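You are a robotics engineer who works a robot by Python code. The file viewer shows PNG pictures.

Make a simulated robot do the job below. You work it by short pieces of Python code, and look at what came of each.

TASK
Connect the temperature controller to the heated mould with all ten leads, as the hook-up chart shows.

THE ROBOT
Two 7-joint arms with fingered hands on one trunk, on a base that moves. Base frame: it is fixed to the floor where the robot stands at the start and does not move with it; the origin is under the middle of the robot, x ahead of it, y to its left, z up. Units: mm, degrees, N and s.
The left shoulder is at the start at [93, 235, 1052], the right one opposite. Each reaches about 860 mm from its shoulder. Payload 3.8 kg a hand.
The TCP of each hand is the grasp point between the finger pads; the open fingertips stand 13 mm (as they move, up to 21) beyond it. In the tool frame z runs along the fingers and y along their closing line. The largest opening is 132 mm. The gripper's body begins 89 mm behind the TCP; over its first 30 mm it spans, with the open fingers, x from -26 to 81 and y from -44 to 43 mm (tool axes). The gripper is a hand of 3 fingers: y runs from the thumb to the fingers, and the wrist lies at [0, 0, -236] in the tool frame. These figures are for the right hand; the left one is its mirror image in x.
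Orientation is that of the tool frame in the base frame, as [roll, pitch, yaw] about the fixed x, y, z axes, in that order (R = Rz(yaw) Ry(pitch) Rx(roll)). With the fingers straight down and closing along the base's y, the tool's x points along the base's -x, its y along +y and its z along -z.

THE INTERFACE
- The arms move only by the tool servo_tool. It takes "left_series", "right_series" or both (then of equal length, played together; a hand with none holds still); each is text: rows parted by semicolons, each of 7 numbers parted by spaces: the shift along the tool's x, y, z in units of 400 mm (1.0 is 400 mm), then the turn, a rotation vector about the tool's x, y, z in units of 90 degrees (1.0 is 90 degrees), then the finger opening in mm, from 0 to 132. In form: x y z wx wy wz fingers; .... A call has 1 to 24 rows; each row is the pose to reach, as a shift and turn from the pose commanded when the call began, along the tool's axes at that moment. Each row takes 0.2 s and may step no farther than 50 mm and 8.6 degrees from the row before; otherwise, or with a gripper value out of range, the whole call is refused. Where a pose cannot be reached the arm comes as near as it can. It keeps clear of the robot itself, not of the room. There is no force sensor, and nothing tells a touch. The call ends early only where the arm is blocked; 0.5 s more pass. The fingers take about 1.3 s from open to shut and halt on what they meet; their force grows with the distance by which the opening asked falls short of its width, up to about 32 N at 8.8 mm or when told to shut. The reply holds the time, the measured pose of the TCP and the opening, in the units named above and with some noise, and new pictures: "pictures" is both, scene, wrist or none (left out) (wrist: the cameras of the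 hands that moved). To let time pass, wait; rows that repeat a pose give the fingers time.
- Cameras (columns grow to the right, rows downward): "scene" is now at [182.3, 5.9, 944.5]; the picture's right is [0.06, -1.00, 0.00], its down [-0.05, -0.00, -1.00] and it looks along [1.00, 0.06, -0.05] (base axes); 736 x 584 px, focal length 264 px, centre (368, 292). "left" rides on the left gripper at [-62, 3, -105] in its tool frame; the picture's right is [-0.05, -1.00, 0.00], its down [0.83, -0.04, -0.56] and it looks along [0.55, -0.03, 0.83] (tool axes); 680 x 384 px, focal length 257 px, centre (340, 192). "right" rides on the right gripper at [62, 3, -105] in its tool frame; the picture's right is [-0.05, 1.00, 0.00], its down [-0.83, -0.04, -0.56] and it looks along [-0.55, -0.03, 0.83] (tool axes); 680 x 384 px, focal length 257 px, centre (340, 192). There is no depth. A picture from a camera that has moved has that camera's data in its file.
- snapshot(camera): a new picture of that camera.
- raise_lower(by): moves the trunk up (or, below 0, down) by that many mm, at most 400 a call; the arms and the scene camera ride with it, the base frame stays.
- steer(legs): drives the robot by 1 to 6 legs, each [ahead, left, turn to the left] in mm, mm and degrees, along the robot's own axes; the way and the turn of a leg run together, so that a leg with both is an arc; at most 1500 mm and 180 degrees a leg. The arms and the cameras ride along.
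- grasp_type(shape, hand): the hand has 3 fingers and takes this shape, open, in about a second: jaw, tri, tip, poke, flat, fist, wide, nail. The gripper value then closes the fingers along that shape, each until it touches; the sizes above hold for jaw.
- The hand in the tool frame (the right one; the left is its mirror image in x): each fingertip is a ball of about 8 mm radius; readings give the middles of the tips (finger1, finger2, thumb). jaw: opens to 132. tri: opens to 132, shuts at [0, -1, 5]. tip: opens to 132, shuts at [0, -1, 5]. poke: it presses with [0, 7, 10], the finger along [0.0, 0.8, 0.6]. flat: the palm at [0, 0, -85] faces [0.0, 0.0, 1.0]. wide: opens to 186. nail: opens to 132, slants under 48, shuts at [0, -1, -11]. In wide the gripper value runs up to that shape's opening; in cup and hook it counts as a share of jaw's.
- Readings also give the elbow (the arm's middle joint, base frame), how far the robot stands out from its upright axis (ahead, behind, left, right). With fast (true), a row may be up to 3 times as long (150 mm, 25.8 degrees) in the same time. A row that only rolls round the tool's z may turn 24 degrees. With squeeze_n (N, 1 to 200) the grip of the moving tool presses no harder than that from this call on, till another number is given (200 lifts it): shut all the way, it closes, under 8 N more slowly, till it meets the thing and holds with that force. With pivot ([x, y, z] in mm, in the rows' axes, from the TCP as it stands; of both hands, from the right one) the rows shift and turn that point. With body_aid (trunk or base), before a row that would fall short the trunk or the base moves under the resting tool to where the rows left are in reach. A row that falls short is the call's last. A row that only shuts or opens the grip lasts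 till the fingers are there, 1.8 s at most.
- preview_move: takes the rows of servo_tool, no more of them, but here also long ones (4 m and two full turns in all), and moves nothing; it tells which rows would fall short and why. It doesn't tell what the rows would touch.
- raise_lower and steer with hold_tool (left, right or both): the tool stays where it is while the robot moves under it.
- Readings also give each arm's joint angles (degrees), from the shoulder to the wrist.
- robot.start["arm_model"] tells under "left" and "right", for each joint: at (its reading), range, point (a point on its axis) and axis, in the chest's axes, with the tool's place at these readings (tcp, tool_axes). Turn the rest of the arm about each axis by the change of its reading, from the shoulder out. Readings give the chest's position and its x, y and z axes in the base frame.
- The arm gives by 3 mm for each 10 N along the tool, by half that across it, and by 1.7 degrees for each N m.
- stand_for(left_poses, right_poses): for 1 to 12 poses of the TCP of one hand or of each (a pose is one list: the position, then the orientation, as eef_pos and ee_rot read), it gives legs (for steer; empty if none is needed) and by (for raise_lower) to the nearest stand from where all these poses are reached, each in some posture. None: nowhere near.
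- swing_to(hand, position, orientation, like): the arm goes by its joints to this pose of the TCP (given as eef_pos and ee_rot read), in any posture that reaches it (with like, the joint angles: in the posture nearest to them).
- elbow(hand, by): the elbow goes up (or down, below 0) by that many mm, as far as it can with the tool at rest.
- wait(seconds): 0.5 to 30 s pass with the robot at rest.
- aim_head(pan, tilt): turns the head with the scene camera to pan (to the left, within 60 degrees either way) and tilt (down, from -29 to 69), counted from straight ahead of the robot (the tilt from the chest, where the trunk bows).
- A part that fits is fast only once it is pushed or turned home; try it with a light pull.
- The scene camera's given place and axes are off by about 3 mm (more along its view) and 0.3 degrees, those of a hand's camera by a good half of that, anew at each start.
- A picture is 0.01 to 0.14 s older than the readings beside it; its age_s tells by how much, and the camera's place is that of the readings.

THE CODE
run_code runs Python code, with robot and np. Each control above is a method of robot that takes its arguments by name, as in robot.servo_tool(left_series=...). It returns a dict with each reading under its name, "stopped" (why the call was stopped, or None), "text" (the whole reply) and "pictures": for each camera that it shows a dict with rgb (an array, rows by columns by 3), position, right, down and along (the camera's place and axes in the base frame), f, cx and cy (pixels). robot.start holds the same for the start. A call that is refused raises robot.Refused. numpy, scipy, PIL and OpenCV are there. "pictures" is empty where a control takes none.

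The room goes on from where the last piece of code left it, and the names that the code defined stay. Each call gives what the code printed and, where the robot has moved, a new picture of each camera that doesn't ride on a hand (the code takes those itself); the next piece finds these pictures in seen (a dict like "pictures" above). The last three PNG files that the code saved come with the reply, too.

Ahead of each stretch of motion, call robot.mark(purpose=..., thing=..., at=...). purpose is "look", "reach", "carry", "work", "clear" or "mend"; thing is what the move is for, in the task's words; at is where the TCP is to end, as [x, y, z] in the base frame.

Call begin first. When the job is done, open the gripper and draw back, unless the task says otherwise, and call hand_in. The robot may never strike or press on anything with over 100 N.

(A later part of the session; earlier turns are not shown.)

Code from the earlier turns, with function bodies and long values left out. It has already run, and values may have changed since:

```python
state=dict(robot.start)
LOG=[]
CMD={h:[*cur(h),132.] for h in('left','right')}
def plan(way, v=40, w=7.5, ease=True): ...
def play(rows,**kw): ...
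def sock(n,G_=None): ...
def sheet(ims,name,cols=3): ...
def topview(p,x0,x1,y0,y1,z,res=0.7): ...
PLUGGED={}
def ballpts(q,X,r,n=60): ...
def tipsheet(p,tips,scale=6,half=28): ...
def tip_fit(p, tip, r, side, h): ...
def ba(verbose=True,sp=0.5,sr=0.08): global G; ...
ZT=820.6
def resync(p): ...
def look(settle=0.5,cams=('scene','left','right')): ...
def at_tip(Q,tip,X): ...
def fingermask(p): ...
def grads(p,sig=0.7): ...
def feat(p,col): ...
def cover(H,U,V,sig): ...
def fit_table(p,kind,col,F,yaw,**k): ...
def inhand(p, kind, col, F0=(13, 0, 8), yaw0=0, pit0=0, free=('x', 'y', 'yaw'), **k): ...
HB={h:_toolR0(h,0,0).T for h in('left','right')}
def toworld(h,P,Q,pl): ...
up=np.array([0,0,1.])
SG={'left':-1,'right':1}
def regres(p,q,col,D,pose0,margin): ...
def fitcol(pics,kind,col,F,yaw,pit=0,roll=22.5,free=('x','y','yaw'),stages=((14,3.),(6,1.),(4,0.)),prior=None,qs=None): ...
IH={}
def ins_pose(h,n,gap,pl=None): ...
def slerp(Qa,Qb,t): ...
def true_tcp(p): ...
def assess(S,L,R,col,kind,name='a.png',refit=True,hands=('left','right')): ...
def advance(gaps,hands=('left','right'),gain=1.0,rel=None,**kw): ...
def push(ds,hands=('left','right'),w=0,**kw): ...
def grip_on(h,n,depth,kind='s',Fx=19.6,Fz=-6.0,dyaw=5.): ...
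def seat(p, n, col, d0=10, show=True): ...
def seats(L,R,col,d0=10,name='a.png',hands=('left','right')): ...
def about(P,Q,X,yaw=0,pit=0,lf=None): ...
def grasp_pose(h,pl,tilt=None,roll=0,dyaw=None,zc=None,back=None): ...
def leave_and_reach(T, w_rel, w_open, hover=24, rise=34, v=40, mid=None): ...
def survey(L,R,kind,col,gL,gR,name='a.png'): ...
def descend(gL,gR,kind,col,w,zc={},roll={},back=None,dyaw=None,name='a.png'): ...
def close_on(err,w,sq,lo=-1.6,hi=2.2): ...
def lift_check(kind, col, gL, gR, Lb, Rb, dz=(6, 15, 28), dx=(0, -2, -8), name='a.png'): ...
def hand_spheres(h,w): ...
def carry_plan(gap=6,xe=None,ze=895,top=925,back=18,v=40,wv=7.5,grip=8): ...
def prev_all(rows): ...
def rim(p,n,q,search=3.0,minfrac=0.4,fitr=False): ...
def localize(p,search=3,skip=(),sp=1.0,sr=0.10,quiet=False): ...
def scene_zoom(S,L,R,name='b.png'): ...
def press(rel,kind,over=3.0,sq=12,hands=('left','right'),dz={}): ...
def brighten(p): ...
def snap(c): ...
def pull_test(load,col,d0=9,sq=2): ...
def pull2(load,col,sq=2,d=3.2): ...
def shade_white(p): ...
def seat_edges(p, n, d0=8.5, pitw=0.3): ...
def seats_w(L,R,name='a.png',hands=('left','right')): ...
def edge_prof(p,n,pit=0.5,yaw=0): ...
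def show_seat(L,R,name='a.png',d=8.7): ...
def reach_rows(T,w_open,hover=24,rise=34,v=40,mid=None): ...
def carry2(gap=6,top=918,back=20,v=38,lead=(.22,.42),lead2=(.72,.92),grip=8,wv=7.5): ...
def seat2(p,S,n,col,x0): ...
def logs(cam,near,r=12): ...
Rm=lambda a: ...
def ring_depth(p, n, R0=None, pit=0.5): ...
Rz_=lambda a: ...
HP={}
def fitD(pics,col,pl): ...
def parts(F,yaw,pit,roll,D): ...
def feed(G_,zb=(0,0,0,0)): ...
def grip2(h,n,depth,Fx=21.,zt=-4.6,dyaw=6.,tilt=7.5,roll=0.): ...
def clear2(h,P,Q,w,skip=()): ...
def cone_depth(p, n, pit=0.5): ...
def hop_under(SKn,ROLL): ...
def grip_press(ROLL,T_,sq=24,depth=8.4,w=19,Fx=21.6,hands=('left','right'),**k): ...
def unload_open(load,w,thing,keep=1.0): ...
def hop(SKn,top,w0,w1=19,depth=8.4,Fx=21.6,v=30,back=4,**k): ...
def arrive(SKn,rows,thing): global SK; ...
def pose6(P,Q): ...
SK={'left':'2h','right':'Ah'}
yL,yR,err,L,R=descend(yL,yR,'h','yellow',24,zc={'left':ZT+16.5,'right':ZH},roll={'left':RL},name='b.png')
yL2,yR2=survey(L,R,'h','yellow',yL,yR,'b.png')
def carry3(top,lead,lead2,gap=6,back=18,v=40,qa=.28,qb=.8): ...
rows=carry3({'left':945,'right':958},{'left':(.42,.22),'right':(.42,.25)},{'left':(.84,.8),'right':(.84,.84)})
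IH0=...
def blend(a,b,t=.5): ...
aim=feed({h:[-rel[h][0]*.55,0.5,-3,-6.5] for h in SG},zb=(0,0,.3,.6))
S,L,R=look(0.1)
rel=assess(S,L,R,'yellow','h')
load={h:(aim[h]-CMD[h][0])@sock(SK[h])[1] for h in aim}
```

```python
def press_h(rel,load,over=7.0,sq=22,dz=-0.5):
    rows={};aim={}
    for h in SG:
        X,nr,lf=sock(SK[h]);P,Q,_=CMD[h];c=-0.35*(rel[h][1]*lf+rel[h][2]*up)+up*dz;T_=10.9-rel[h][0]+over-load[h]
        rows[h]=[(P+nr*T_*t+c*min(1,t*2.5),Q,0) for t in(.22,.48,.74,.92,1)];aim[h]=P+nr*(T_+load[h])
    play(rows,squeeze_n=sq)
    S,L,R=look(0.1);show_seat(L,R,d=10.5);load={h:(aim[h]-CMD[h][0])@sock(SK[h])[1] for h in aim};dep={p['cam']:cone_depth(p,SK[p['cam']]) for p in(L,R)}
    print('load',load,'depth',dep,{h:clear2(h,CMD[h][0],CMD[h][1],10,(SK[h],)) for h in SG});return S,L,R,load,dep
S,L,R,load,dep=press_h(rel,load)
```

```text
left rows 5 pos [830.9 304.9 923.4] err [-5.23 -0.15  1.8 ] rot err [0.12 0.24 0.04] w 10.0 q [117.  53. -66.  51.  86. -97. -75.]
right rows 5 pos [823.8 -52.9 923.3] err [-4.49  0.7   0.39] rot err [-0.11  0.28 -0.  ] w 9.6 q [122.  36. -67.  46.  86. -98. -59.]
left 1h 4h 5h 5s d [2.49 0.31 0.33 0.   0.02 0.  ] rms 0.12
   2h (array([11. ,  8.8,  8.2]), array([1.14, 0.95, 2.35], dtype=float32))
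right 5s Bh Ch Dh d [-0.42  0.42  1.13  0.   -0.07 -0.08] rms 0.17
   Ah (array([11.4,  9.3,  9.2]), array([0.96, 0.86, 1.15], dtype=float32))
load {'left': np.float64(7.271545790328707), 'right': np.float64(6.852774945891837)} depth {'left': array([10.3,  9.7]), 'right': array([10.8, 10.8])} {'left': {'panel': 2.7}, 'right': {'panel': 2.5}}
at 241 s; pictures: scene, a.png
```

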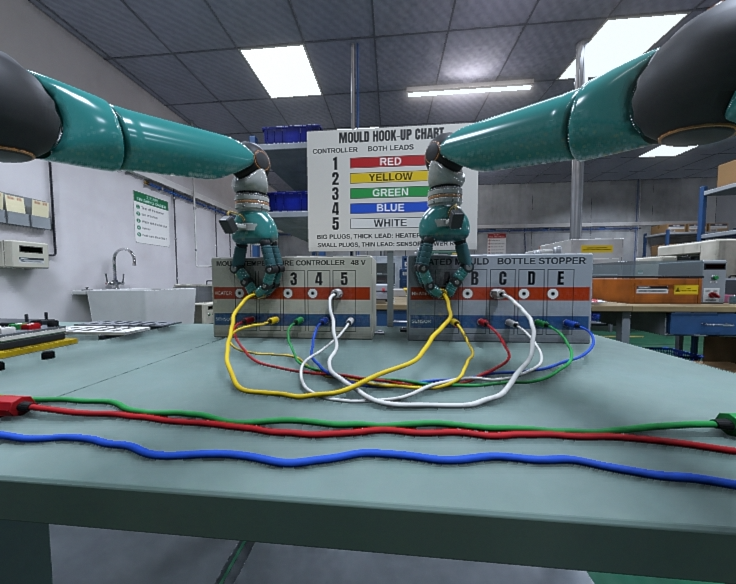

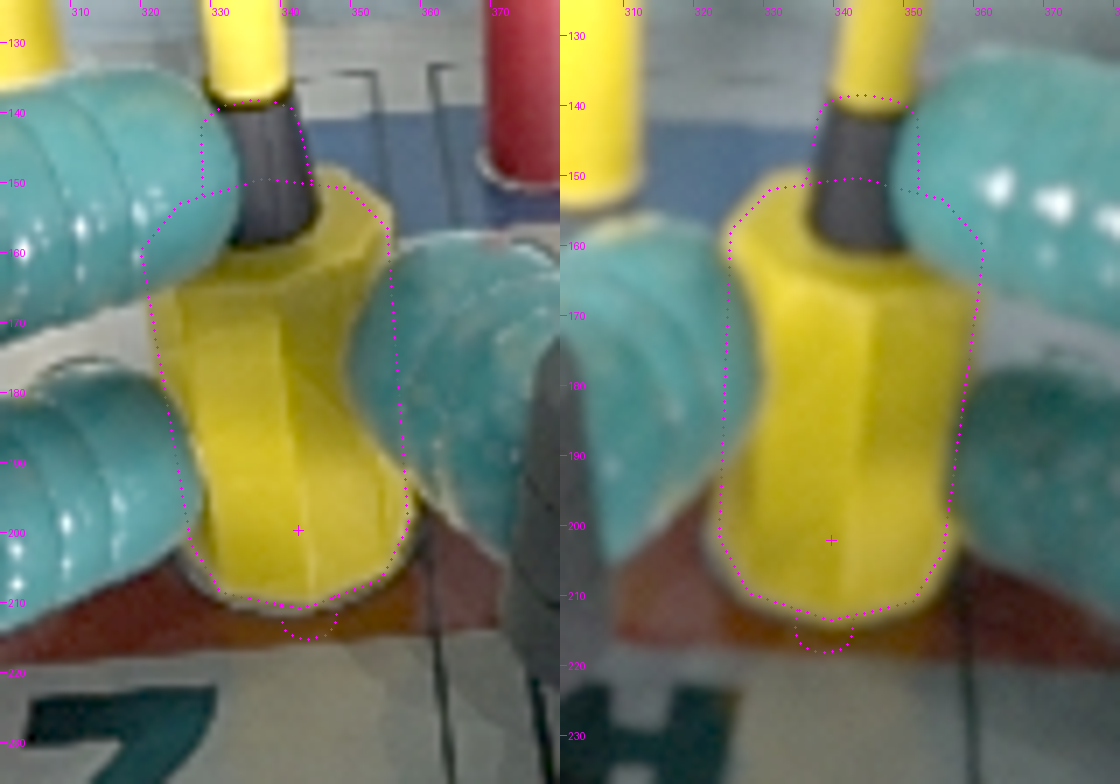

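```python
def pull_open(load,thing,w=26,d=2.2):
    S,L,R=pull2(load,thing,sq=2,d=d)
    for p in(L,R): localize(p,skip=(SK[p['cam']],),quiet=True);CMD[p['cam']][:2]=true_tcp(p)
    dep={p['cam']:cone_depth(p,SK[p['cam']]) for p in(L,R)};print('under pull',dep)
    if min(x.mean() for x in dep.values())>9.0:
        robot.mark(purpose='clear',thing=thing+' plugs: let go',at=[float(x) for x in CMD['right'][0]])
        push([0],w=w,squeeze_n=200);S,L,R=look(0.1)
    show_seat(L,R,d=10.5);print('free',{p['cam']:cone_depth(p,SK[p['cam']]) for p in(L,R)});return S,L,R
S,L,R=pull_open(load,'yellow heater')
PLUGGED.update({'2h':'yellow','Ah':'yellow'})
Lh=logs('left',np.array([580,418,870.]),6)[-1];Rh=logs('right',np.array([564,-289,867.]),6)[-1]
gL,s=fit_table(Lh,'h','green',(549,507),94);print(gL[:2],s)
gR,s=fit_table(S,'h','green',(542,-243),-92,free=('x','y'));print(gR[:2],s)
sheet([topview(Lh,480,620,370,540,ZT+3,0.3),topview(Rh,480,620,-360,-190,ZT+3,0.3)],'b.png',2)
```

```text
left rows 1 pos [830.5 304.4 923.7] err [-1.56 -1.15  0.75] rot err [-0.06 -0.42 -0.06] w 10.0 q [117.  54. -65.  53.  86. -97. -74.]
right rows 1 pos [823.5 -52.4 922.9] err [-1.24  1.23 -0.32] rot err [ 0.1  -0.55  0.24] w 9.5 q [122.  37. -67.  48.  86. -98. -58.]
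left rows 2 pos [829.9 304.1 922.4] err [ 0.04 -1.5  -0.55] rot err [-0.29 -0.59  0.02] w 9.7 q [118.  55. -69.  55.  89. -95. -73.]
right rows 2 pos [822.4 -52.9 922.5] err [-0.14  0.69 -0.72] rot err [ 0.21 -0.64  0.05] w 8.6 q [122.  38. -68.  50.  87. -97. -57.]
under pull {'left': array([8.9, 8.5]), 'right': array([8.8, 9. ])}
left 4h 5h 5s d [ 1.6  -0.81  0.18  0.04  0.01  0.02] rms 0.18
   2h (array([11.4,  7.4,  7. ]), array([0.96, 1.22, 2.12], dtype=float32))
right Ch Dh d [ 0.23 -0.78  0.22  0.02  0.01  0.04] rms 0.08
   Ah (array([11.9,  7.3,  7.4]), array([0.7 , 0.87, 1.22], dtype=float32))
free {'left': array([8.9, 8.5]), 'right': array([8.8, 9. ])}
(array([549.84, 506.68, 829.1 ]), np.float64(96.10429783006045)) 0.2910251458812879
(array([ 541.53, -243.55,  829.1 ]), -92) 0.1350882308734448
at 244 s; pictures: scene, a.png, b.png
```

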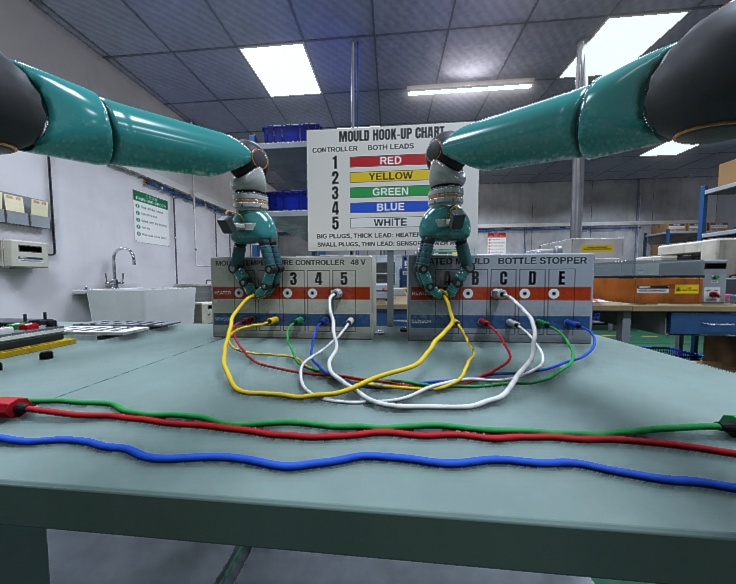

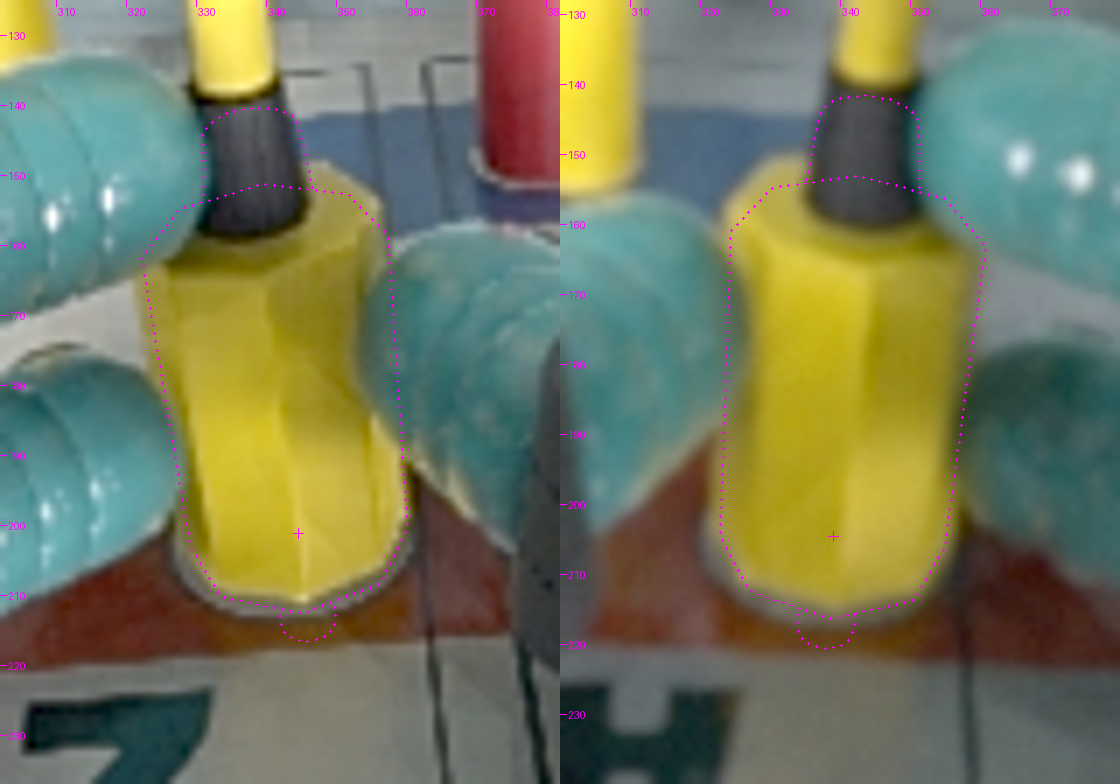

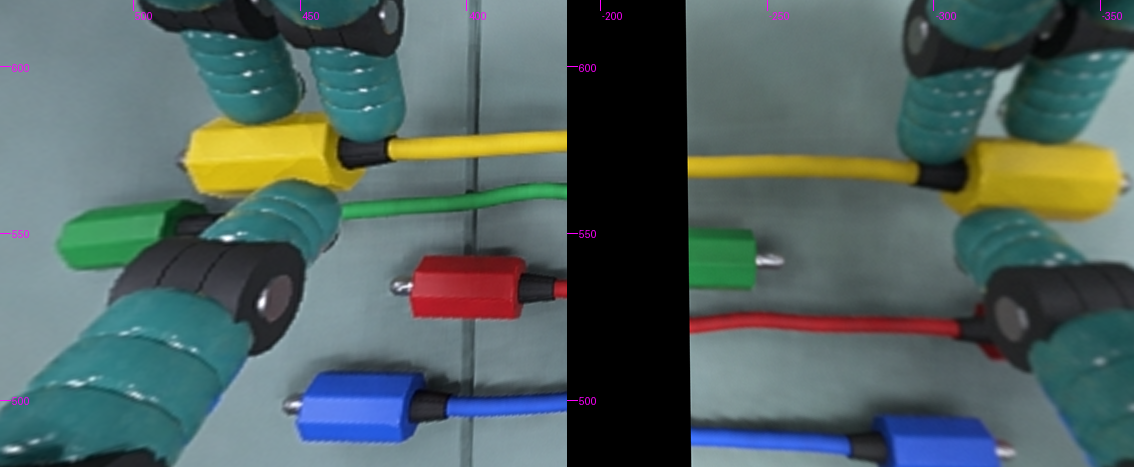

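```python
for i,p in enumerate(LOG):
    if p['cam']=='scene' or 'd' not in p: continue
    h=p['cam'];P,Q=true_tcp(p)
    for n in('2h','Ah','5h','Ch','5s','Cs'):
        X,nr,lf=sock(n)
        if (n[0] in '12345')==(h=='left') and abs(P[1]-X[1])<6 and abs(P[2]-X[2]-6)<8 and X[0]-P[0]<30 and i>265:
            W=Q@HB[h];a=P-X
            print(i,n,'tcp in/left/up',np.round([a@nr,a@lf,a[2]],1),'tilt %.1f yaw %.1f'%(np.degrees(np.arcsin(W[2,0])),np.degrees(np.arctan2(W[1,0],W[0,0]))),'w',p['state'][h+'_width'],'cone',cone_depth(p,n))
```

```text
288 5h tcp in/left/up [-28.9   1.2   7.6] tilt 4.3 yaw -10.2 w 10.4 cone [3.7 3.1]
289 Ch tcp in/left/up [-29.6  -2.    6.8] tilt 4.9 yaw 6.9 w 10.7 cone [2.5 2.5]
291 5h tcp in/left/up [-25.4   1.1   7.3] tilt 4.1 yaw -10.3 w 10.5 cone [6.6 6. ]
292 Ch tcp in/left/up [-25.6  -1.8   7.4] tilt 4.3 yaw 6.9 w 10.1 cone [6.1 6. ]
294 5h tcp in/left/up [-21.8   0.8   7.2] tilt 4.1 yaw -10.2 w 11.0 cone [10.1  9.5]
295 Ch tcp in/left/up [-25.3  -1.8   7.4] tilt 4.3 yaw 6.9 w 10.1 cone [6.3 6.1]
297 5h tcp in/left/up [-20.7   1.    7.1] tilt 3.9 yaw -10.2 w 11.1 cone [11.  10.5]
298 Ch tcp in/left/up [-20.5  -2.1   6.8] tilt 4.2 yaw 7.0 w 10.0 cone [10.5 10.5]
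300 5h tcp in/left/up [-21.8   0.8   6.7] tilt 4.4 yaw -10.1 w 11.1 cone [10.3  9.7]
301 Ch tcp in/left/up [-21.5  -2.    7.7] tilt 4.7 yaw 6.9 w 9.4 cone [10.6 10.5]
303 5h tcp in/left/up [-22.9   0.5   6. ] tilt 4.4 yaw -10.1 w 26.0 cone [10.   9.5]
304 Ch tcp in/left/up [-23.   -2.2   7.7] tilt 4.7 yaw 6.9 w 25.0 cone [10.3 10.4]
306 5s tcp in/left/up [-28.    1.8   4.1] tilt 8.6 yaw -5.2 w 19.6 cone [8.4 8.6]
307 Cs tcp in/left/up [-25.5   0.8   2.9] tilt 6.2 yaw 6.3 w 19.2 cone [8.3 8.7]
309 5s tcp in/left/up [-21.6   1.2   4.9] tilt 8.5 yaw -5.2 w 7.2 cone [12.5 12.6]
310 Cs tcp in/left/up [-22.2   1.8   4.9] tilt 5.4 yaw 6.1 w 6.2 cone [11.7 12.3]
312 5s tcp in/left/up [-19.8   1.4   4.7] tilt 8.6 yaw -5.2 w 7.2 cone [14.  14.1]
313 Cs tcp in/left/up [-20.1   1.5   5.1] tilt 5.4 yaw 6.2 w 6.1 cone [13.8 14.4]
315 5s tcp in/left/up [-19.5   1.2   4.6] tilt 8.4 yaw -5.3 w 7.2 cone [13.9 14. ]
316 Cs tcp in/left/up [-19.9   1.6   5.3] tilt 5.2 yaw 6.2 w 6.1 cone [14.  14.4]
318 5s tcp in/left/up [-20.5   1.    5. ] tilt 8.9 yaw -5.1 w 7.2 cone [13.5 13.8]
319 Cs tcp in/left/up [-21.4   1.8   5. ] tilt 5.8 yaw 6.2 w 6.7 cone [13.3 13.8]
321 5s tcp in/left/up [-20.1  -0.    4.2] tilt 8.9 yaw -5.1 w 19.0 cone [13.4 13.8]
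322 Cs tcp in/left/up [-22.   2.   4.] tilt 5.7 yaw 6.2 w 19.1 cone [13.2 13.8]
333 5h tcp in/left/up [-23.7  -0.1   7.3] tilt 5.4 yaw -9.8 w 25.8 cone [10.   9.6]
334 Ch tcp in/left/up [-22.2  -0.6   5.8] tilt 5.5 yaw 7.2 w 26.6 cone [10.4 10.6]
336 5h tcp in/left/up [-20.8   0.6   5.5] tilt 4.9 yaw -9.8 w 11.4 cone [10.6 10.1]
337 Ch tcp in/left/up [-21.1   1.1   5.6] tilt 5.0 yaw 7.6 w 12.2 cone [10.6 10.9]
339 5h tcp in/left/up [-19.1  -1.7   4.5] tilt 5.5 yaw -9.8 w 26.0 cone [10.5 10. ]
340 Ch tcp in/left/up [-20.2   1.1   6. ] tilt 5.6 yaw 7.7 w 27.0 cone [10.5 10.5]
387 2h tcp in/left/up [-27.2   0.4   6.9] tilt 5.4 yaw -9.8 w 10.2 cone [3.9 3.5]
388 Ah tcp in/left/up [-28.4  -0.5   8.5] tilt 4.5 yaw 5.8 w 9.4 cone [4.4 4.6]
390 2h tcp in/left/up [-21.1   0.4   8. ] tilt 5.1 yaw -9.8 w 10.0 cone [10.3  9.7]
391 Ah tcp in/left/up [-21.2  -0.8   8.2] tilt 4.1 yaw 5.8 w 9.6 cone [10.8 10.8]
393 2h tcp in/left/up [-22.   -0.5   7.4] tilt 5.7 yaw -9.9 w 9.7 cone [8.9 8.5]
394 Ah tcp in/left/up [-22.2  -0.4   7. ] tilt 4.7 yaw 5.8 w 8.6 cone [8.8 9. ]
at 244 s; pictures: none, as the robot has not moved
```

```python
robot.mark(purpose='work',thing='yellow heater lead: light pull on both plugs',at=[float(x) for x in CMD['right'][0]-[2.5,0,0]])
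rows={h:[(CMD[h][0]-sock(SK[h])[1]*d+up*0.5,CMD[h][1],0) for d in(1.3,2.6)] for h in SG};play(rows,squeeze_n=2);aim={h:CMD[h][0].copy() for h in SG}
S,L,R=look(0.1);show_seat(L,R,d=10.5)
def report(L,R):
    for p in(L,R):
        h=p['cam'];n=SK[h];X,nr,lf=sock(n);P,Q=true_tcp(p);W=Q@HB[h];a=P-X
        print(n,'tcp in/left/up',np.round([a@nr,a@lf,a[2]],1),'tilt %.1f'%np.degrees(np.arcsin(W[2,0])),'cone',cone_depth(p,n))
report(L,R)
```

```text
left rows 2 pos [829.4 303.9 922.5] err [ 1.7  -0.8  -0.39] rot err [-0.16 -0.   -0.04] w 9.7 q [118.  55. -69.  55.  89. -95. -73.]
right rows 2 pos [820.3 -53.1 921.7] err [-0.06  0.1  -0.76] rot err [-0.04 -0.2  -0.08] w 8.6 q [122.  38. -68.  51.  87. -97. -56.]
left 4h 5h 5s d [ 1.57 -0.89  0.14  0.04 -0.    0.02] rms 0.19
   2h (array([11.3,  7.2,  6.9]), array([0.99, 1.22, 2.18], dtype=float32))
right Ch Cs Dh d [ 0.73 -0.06  0.85  0.    0.04  0.02] rms 0.05
   Ah (array([11.7,  7.1,  7.2]), array([0.74, 0.83, 1.14], dtype=float32))
2h tcp in/left/up [-22.6  -0.8   7.6] tilt 5.6 cone [8.7 8.5]
Ah tcp in/left/up [-23.6   0.1   7.4] tilt 4.9 cone [8.6 8.8]
at 244 s; pictures: scene, a.png
```

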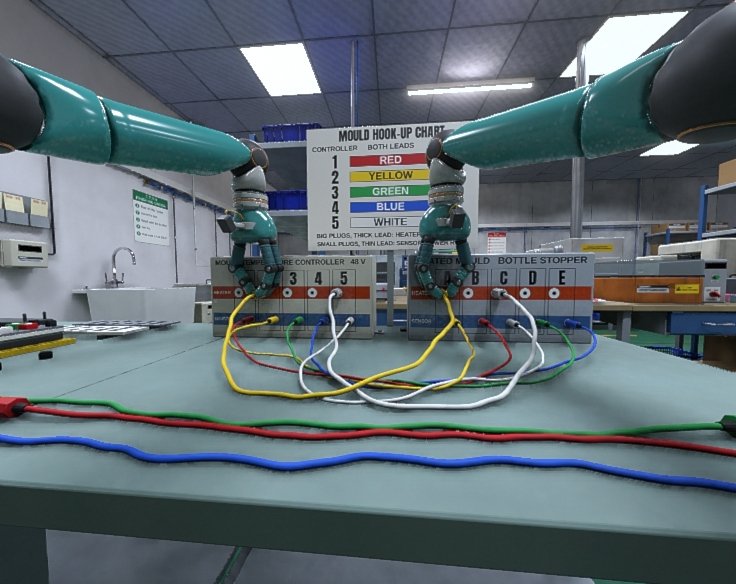

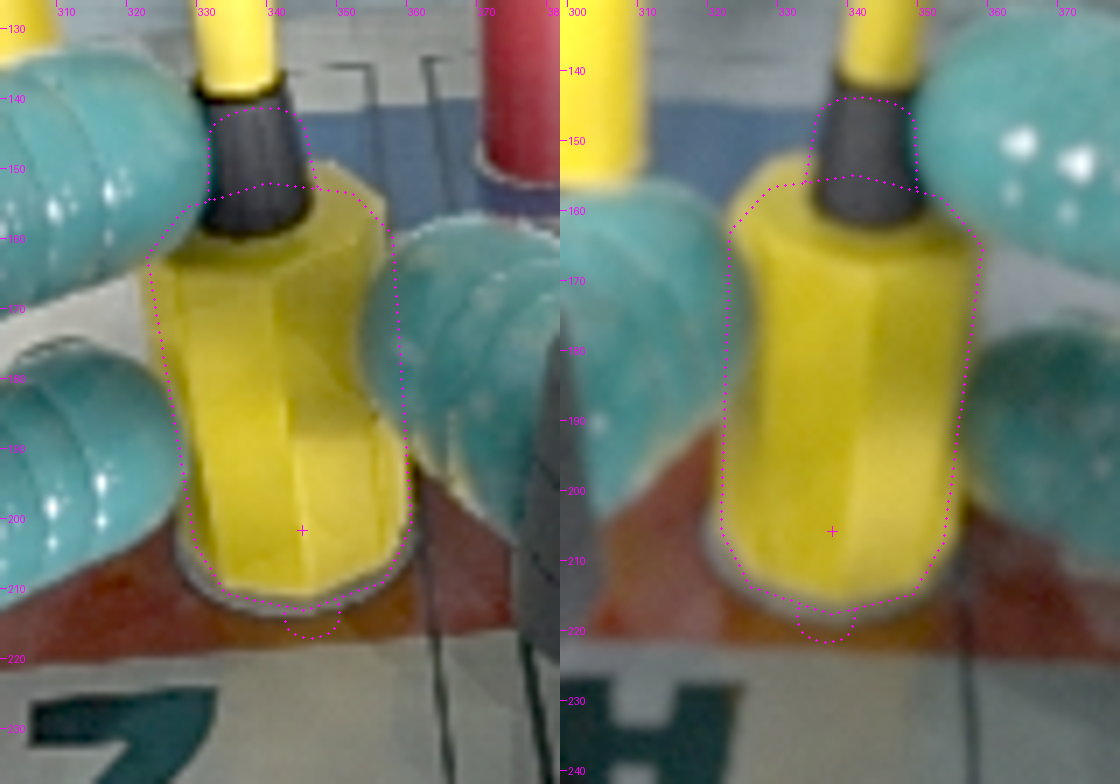

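```python
robot.mark(purpose='work',thing='yellow heater plugs: press flush again',at=[float(x) for x in CMD['right'][0]+[2,0,0]])
lag={'left':2.3,'right':1.6};rows={};aim={}
for h in SG:
    X,nr,lf=sock(SK[h]);P,Q,_=CMD[h];CMD[h][0]=P-nr*lag[h];c=up*0.4+lf*(0.6 if h=='left' else -0.3)
    rows[h]=[(P+c,Q,0)]+[(P+c+nr*t,Q,0) for t in(2.2,5,7.2,8.2)];aim[h]=rows[h][-1][0]
play(rows,squeeze_n=22)
S,L,R=look(0.1);show_seat(L,R,d=10.5);load={h:(aim[h]-CMD[h][0])@sock(SK[h])[1] for h in aim};report(L,R);print(load)
dep={p['cam']:cone_depth(p,SK[p['cam']]) for p in(L,R)}
if min(x.mean() for x in dep.values())>9.9: S,L,R=unload_open(load,26,'yellow heater plugs',keep=2.0);report(L,R)
```

```text
left rows 5 pos [830.5 305.6 922.7] err [-7.37  0.79 -0.24] rot err [ 0.07  0.65 -0.02] w 9.0 q [118.  53. -69.  51.  89. -96. -75.]
right rows 5 pos [823.5 -54.8 923.6] err [-6.25 -1.62  0.84] rot err [-0.05  0.7   0.21] w 8.6 q [122.  36. -68.  46.  87. -98. -59.]
left 1h 4h 5h 5s d [ 0.52  0.07 -0.03  0.   -0.03 -0.03] rms 0.14
   2h (array([11.3,  8. ,  7.5]), array([1.  , 0.83, 2.41], dtype=float32))
right Bh Ch Dh d [-0.03 -0.07 -0.45  0.   -0.01  0.02] rms 0.06
   Ah (array([11.4,  8.7,  8.7]), array([0.94, 0.82, 1.13], dtype=float32))
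2h tcp in/left/up [-21.5   0.7   8.4] tilt 5.0 cone [9.5 9. ]
Ah tcp in/left/up [-21.8  -0.9   9. ] tilt 4.2 cone [10.2 10.3]
{'left': np.float64(7.053930976281805), 'right': np.float64(6.380361420991581)}
at 246 s; pictures: scene, a.png
```

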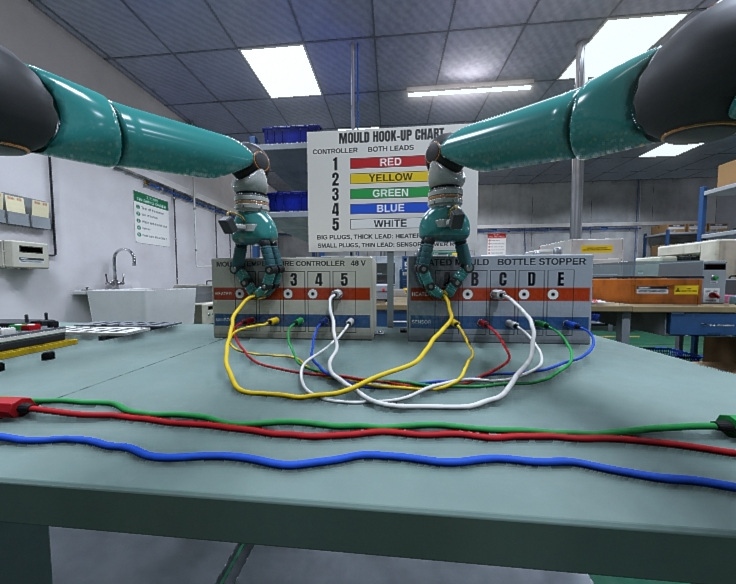

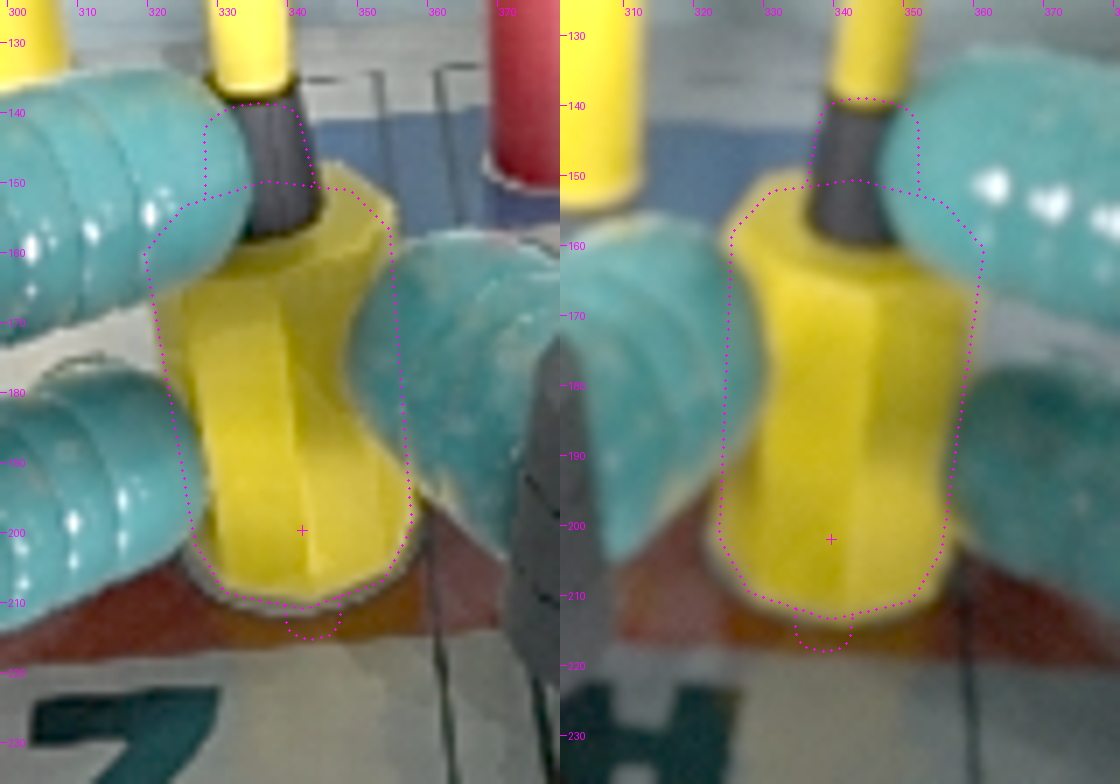

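```python
S,L,R=unload_open(load,26,'yellow heater plugs',keep=2.0);report(L,R)
```

```text
left rows 2 pos [832.9 306.3 923.5] err [0.06 0.46 0.09] rot err [-0.03 -0.46  0.04] w 26.7 q [118.  54. -69.  54.  89. -96. -74.]
right rows 2 pos [825.1 -54.3 923.4] err [-0.25 -0.58 -0.57] rot err [ 0.01 -0.75 -0.25] w 26.7 q [122.  37. -68.  48.  87. -97. -58.]
left 5h 5s d [0.94 0.21 0.52 0.   0.05 0.  ] rms 0.17
   2h (array([10.9,  8. ,  7.6]), array([0.79, 1.24, 2.16], dtype=float32))
right Ch Dh d [-0.21  0.41  0.46 -0.01  0.02 -0.  ] rms 0.06
   Ah (array([11.9,  9. ,  8.9]), array([0.79, 0.89, 1.19], dtype=float32))
free {'left': array([9.5, 9.1]), 'right': array([10.4, 10.5])}
2h tcp in/left/up [-19.9   0.5   6.8] tilt 5.5 cone [9.5 9.1]
Ah tcp in/left/up [-19.9  -1.5   9.3] tilt 4.7 cone [10.4 10.5]
at 247 s; pictures: scene, b.png
```

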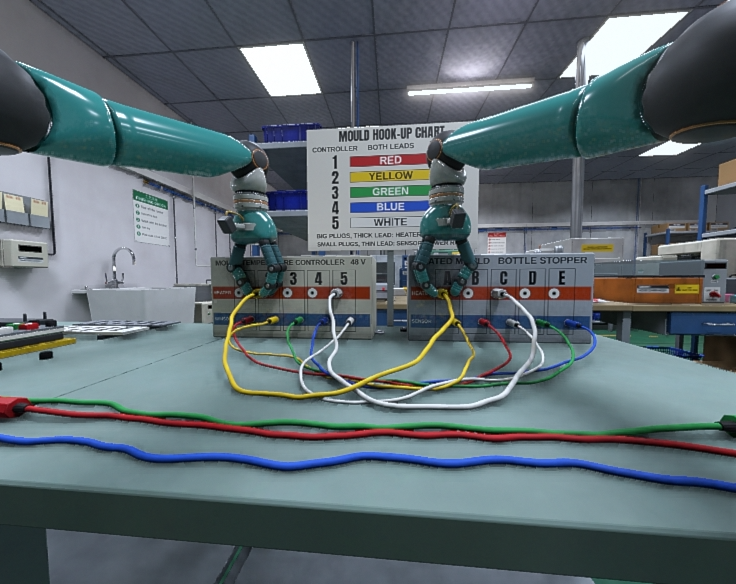

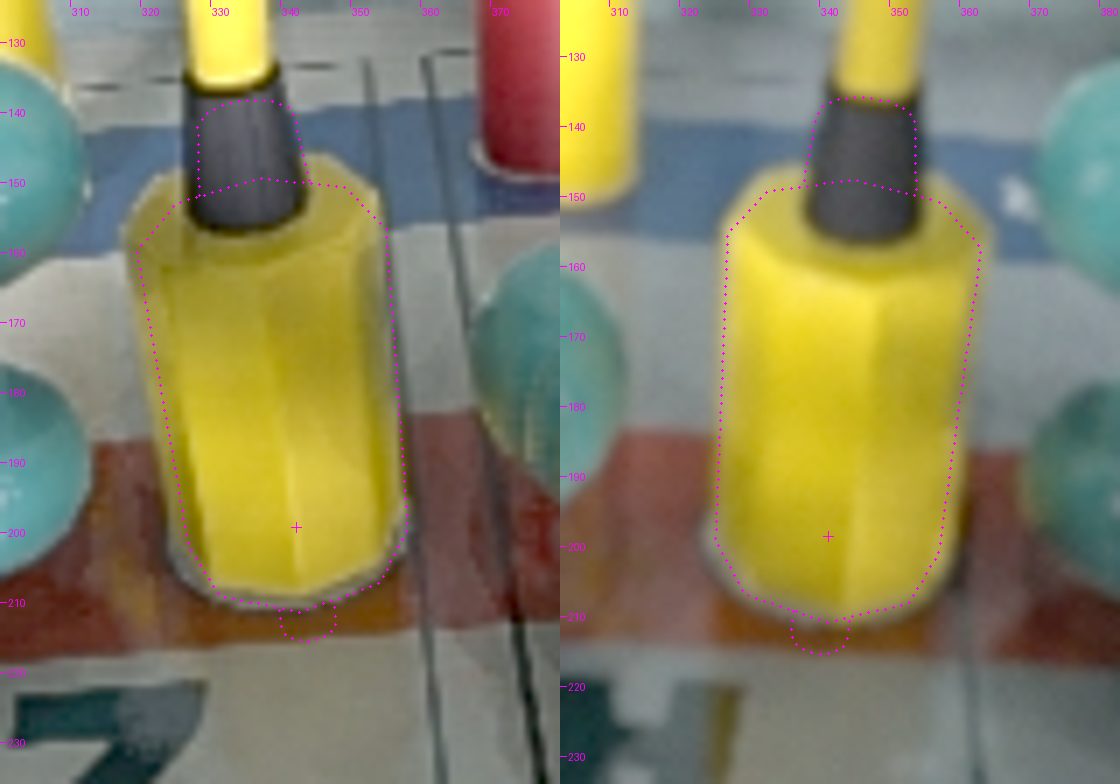

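```python
robot.mark(purpose='work',thing='yellow heater plug in 2: press flush',at=[float(x) for x in CMD['left'][0]-[1,0,2]])
S,L,R,load,dep=grip_press({'left':0},9.0,sq=28,depth=9.8,w=26,Fx=21.,hands=('left',),zt=-5.2,dyaw=8.5,tilt=5.5);report(L,R)
```

```text
left rows 2 pos [831.1 305.9 920.9] err [0.42 0.89 0.44] rot err [ 0.17 -0.09 -0.16] w 11.7 q [118.  54. -69.  54.  89. -95. -74.]
left rows 5 pos [831.6 305.3 922.1] err [-8.08  0.47  1.64] rot err [ 0.33  0.8  -0.36] w 11.9 q [118.  52. -69.  50.  89. -96. -76.]
left 1h 4h 5h d [ 2.64  0.02 -0.95 -0.    0.02  0.01] rms 0.13
   2h (array([10.9,  9.1,  8.6]), array([1.21, 0.93, 2.18], dtype=float32))
right Ch Dh d [ 0.37 -0.9   0.79  0.02  0.03  0.02] rms 0.03
   Ah (array([11.6,  8.7,  8.9]), array([0.85, 0.96, 1.26], dtype=float32))
load {'left': np.float64(7.369205958466326)} depth {'left': array([10.6, 10.1]), 'right': array([10.2, 10.4])} {'left': {'panel': 1.5}}
2h tcp in/left/up [-20.    0.9   6.9] tilt 4.7 cone [10.6 10.1]
Ah tcp in/left/up [-21.7  -0.9  10.8] tilt 4.9 cone [10.2 10.4]
at 250 s; pictures: scene, a.png
```

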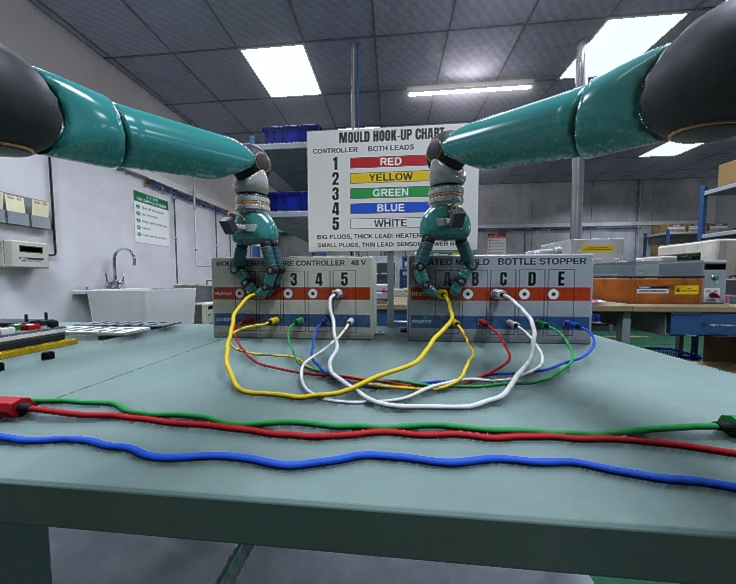

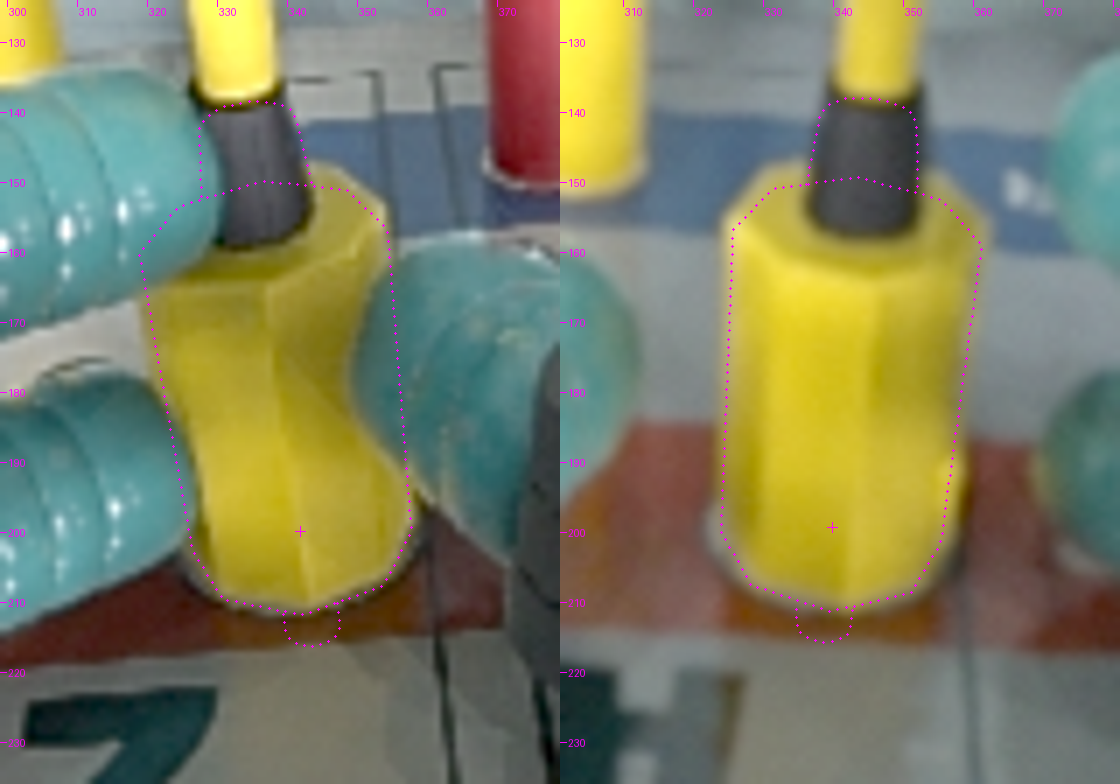

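```python
robot.mark(purpose='clear',thing='yellow heater plug in 2: let go',at=[float(x) for x in CMD['left'][0]])
h='left';nr=sock('2h')[1];P=CMD[h][0]+nr*1.2;CMD[h][0]=CMD[h][0]+nr*load[h];play({h:[(P,CMD[h][1],0),(P,CMD[h][1],26)]})
S,L,R=look(0.1);show_seat(L,R,d=10.5,name='c.png');report(L,R)
ZH=ZT+13.6
rL,s=fit_table(Lh,'h','red',*HP['red'][0][:2]);rR=HP['red'][1];print(rL[:2],rR[:2])
T={'left':grasp_pose('left',rL,zc=ZH),'right':grasp_pose('right',rR,zc=ZH)}
def reach2(T,w_open,top,hover=28,lead=None,v=42):
    way={}
    for h,(P1,Q1) in T.items():
        P0,Q0,w=CMD[h];nr=sock(SK[h])[1];H=P1+up*hover;a=P0-nr*7+up*17;b=P0-nr*30+up*(top[h]-P0[2]-3);la=(lead or {}).get(h,(.5,.5))
        c=b+(H-b)*[*la,0];c[2]=top[h]-8;d=b+(H-b)*0.94;d[2]=H[2]+20
        way[h]=[(a,Q0,w),(b,slerp(Q0,Q1,.1),w),(c,slerp(Q0,Q1,.52),w_open),(d,slerp(Q0,Q1,.95),w_open),(H,Q1,w_open)]
    rows=plan(way,v=[15,28,v,v,18]);worst={}
    for h in rows:
        for r in rows[h]:
            for k_,v_ in clear2(h,*r).items(): worst[h[0]+k_]=min(v_,worst.get(h[0]+k_,999))
        print(h,np.round([r[0] for r in rows[h]]).astype(int).tolist())
    print(worst);return rows
rows=reach2(T,22,{'left':955,'right':960});print(prev_all(rows))
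```

```text
left rows 2 pos [833.6 303.1 921.3] err [ 0.07 -2.86 -0.56] rot err [-0.11 -0.83 -0.  ] w 27.4 q [118.  54. -69.  53.  88. -96. -74.]
left 5h 5s d [ 1.19 -0.06  1.07  0.02  0.04 -0.  ] rms 0.14
   2h (array([10.5,  9.4,  8.7]), array([0.58, 0.72, 1.84], dtype=float32))
right Ch Dh d [ 0.13  0.16  0.4  -0.01  0.02  0.03] rms 0.13
   Ah (array([11.3,  8.6,  8.7]), array([0.78, 0.91, 1.17], dtype=float32))
2h tcp in/left/up [-17.8  -2.1   5.9] tilt 5.5 cone [10.9 10.2]
Ah tcp in/left/up [-19.3  -1.5   8.7] tilt 4.7 cone [10.1 10.2]
(array([536.33, 410.38, 829.1 ]), np.float64(88.6937146670538)) (array([ 522.32, -338.8 ,  829.1 ]), np.float64(-91.42844206220012))
left [[833, 303, 929], [827, 303, 938], [816, 303, 948], [799, 304, 952], [779, 308, 952], [756, 315, 951], [730, 324, 950], [704, 335, 949], [678, 344, 948], [654, 352, 944], [630, 360, 936], [607, 367, 923], [586, 374, 910], [569, 379, 897], [556, 384, 886], [547, 386, 877], [540, 388, 869], [536, 390, 862]]
right [[824, -54, 932], [819, -54, 941], [807, -54, 953], [790, -54, 957], [770, -65, 957], [746, -86, 956], [720, -116, 955], [693, -148, 954], [668, -178, 953], [643, -201, 949], [619, -225, 940], [595, -248, 926], [574, -269, 912], [556, -286, 898], [543, -299, 886], [534, -308, 877], [527, -314, 869], [523, -318, 862]]
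{'lpanel': 2.6, 'l2h': 4.9, 'rpanel': 3.6, 'rAh': 5.8}
every row is in reach
True
at 251 s; pictures: scene, c.png
```

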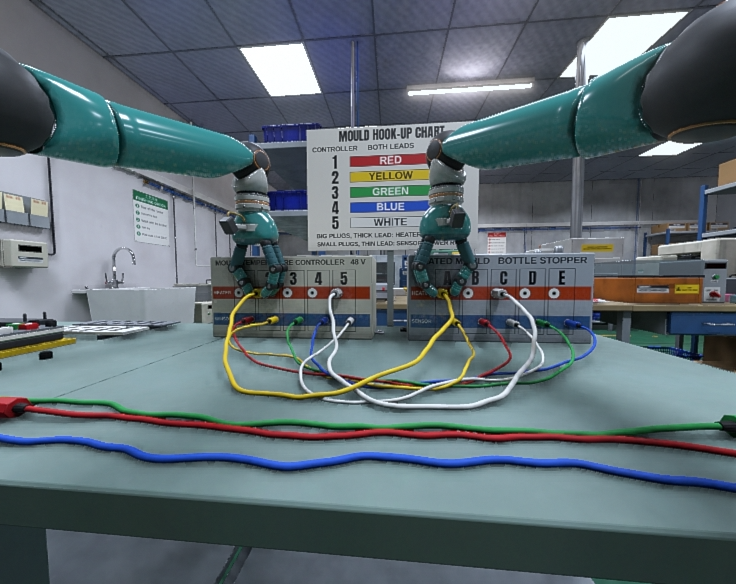

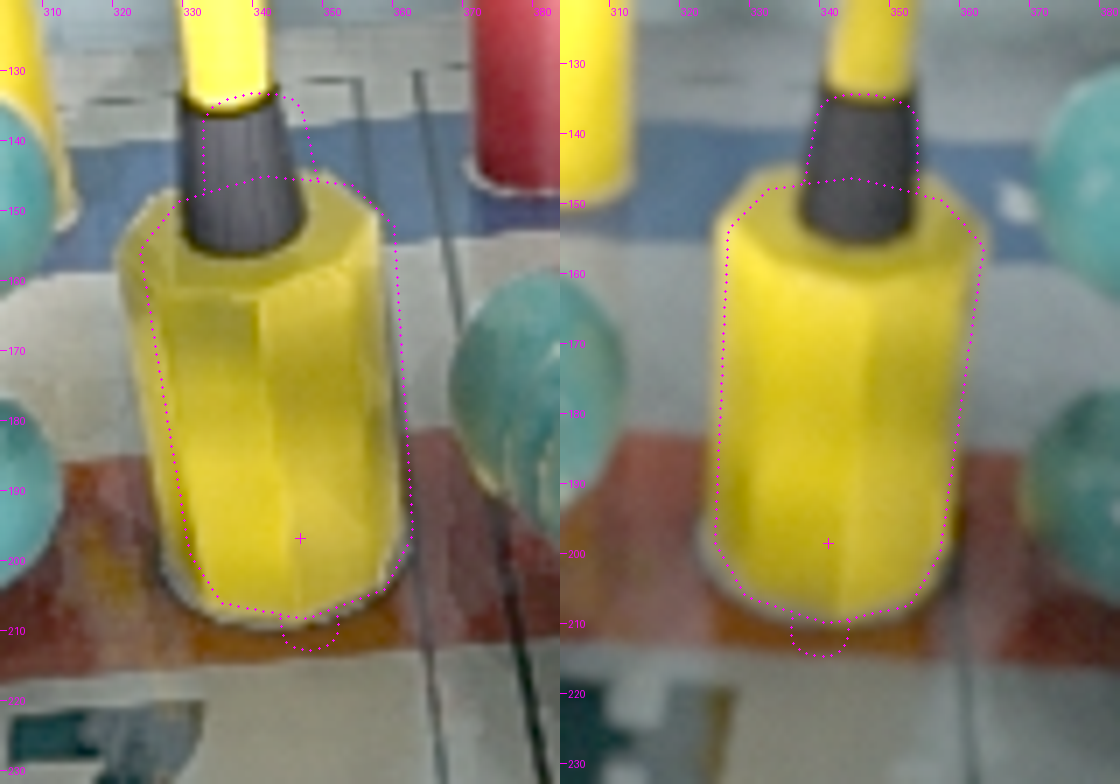

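```python
robot.mark(purpose='reach',thing='red heater lead: both plugs',at=[float(x) for x in T['right'][0]])
play(rows,squeeze_n=200);S,L,R=look(0.3);rL,rR=survey(L,R,'h','red',rL,rR)
sheet([topview(L,470,590,330,480,ZT+3,0.25),topview(R,460,580,-390,-240,ZT+3,0.25)],'c.png',2)
```

```text
left rows 18 pos [535.9 391.1 862. ] err [ 0.07  1.21 -0.2 ] rot err [-0.29  0.13  0.51] w 22.9 q [100. 104. -66. 131.  99. -87.  47.]
right rows 18 pos [ 521.  -316.3  859.9] err [-1.8   2.01 -2.3 ] rot err [ 0.   -0.1   0.34] w 23.0 q [ 98. 110. -66. 132. 100. -84.  44.]
left [536.86 410.93 829.1 ] 88.6 rms 0.09 | right [ 521.22 -339.96  829.1 ] -91.3 rms 0.11
at 255 s; pictures: scene, a.png, c.png
```

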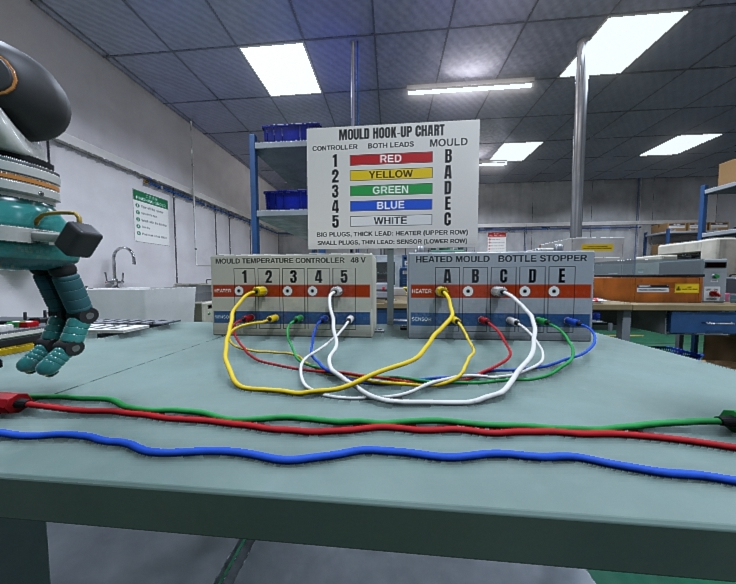

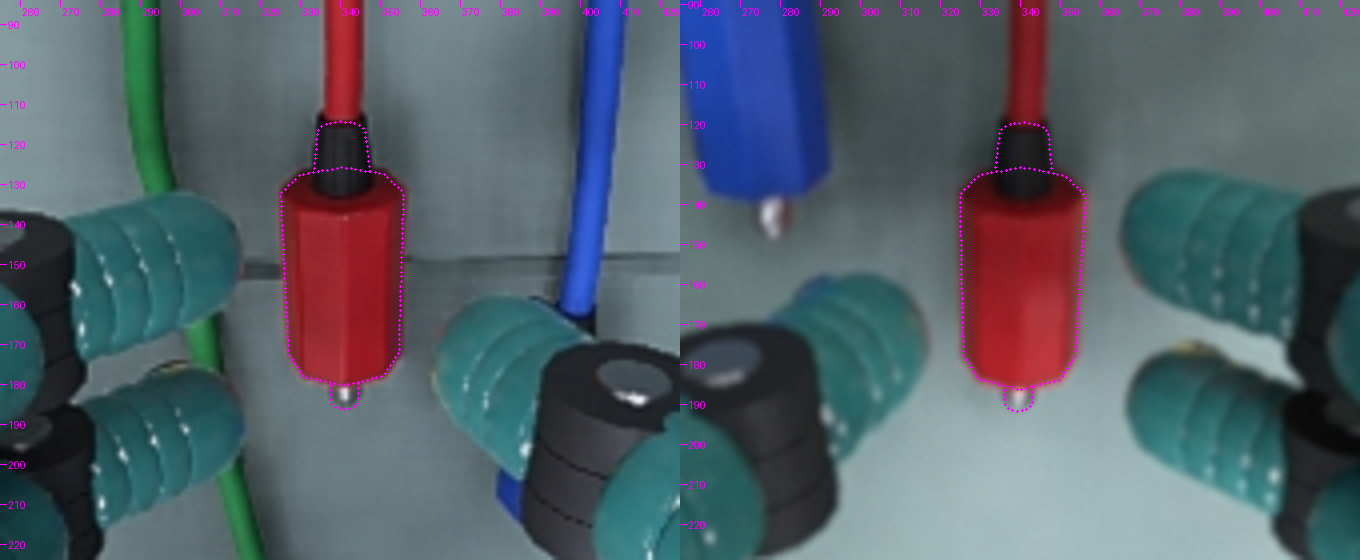

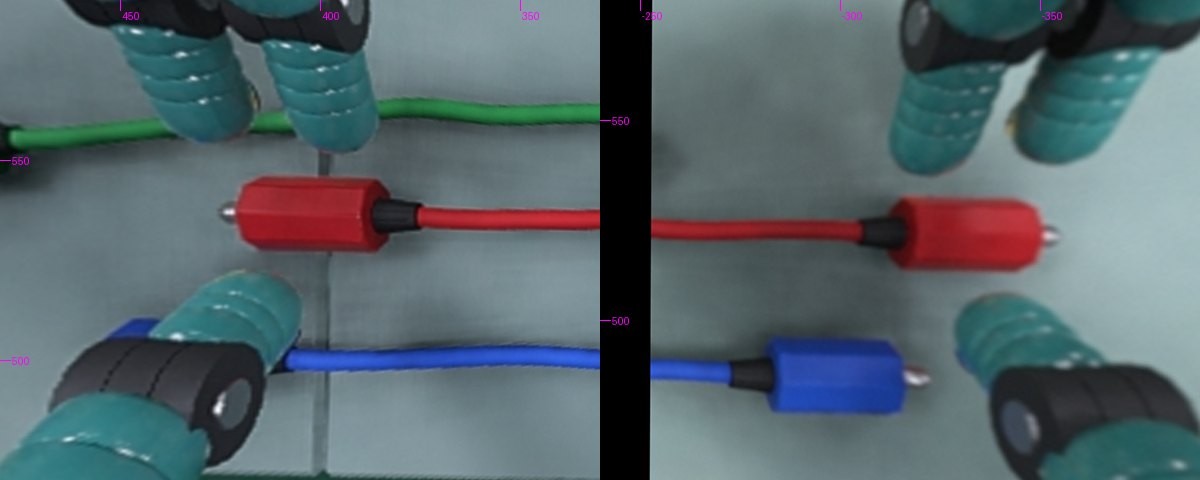

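```python
SK={'left':'1h','right':'Bh'}
rL,rR,err,L,R=descend(rL,rR,'h','red',21,zc={'left':ZH,'right':ZH},name='b.png')
```

```text
left rows 4 pos [535.5 390.  835.5] err [-0.82 -0.44  1.3 ] rot err [-0.1   0.01  0.02] w 21.5 q [ 97. 103. -68. 132.  95. -83.  48.]
right rows 4 pos [ 522.1 -319.7  835.9] err [ 0.45 -0.23  1.7 ] rot err [ 0.3   0.01 -0.11] w 20.5 q [ 94. 110. -68. 132.  96. -80.  45.]
left [536.94 409.4  829.1 ] 88.4 rms 0.10 | right [ 521.96 -339.13  829.1 ] -91.3 rms 0.12
   left to go: along -1.1 across -1.0 up -0.8
   right to go: along -1.7 across -1.0 up -1.0
at 256 s; pictures: scene, b.png
```

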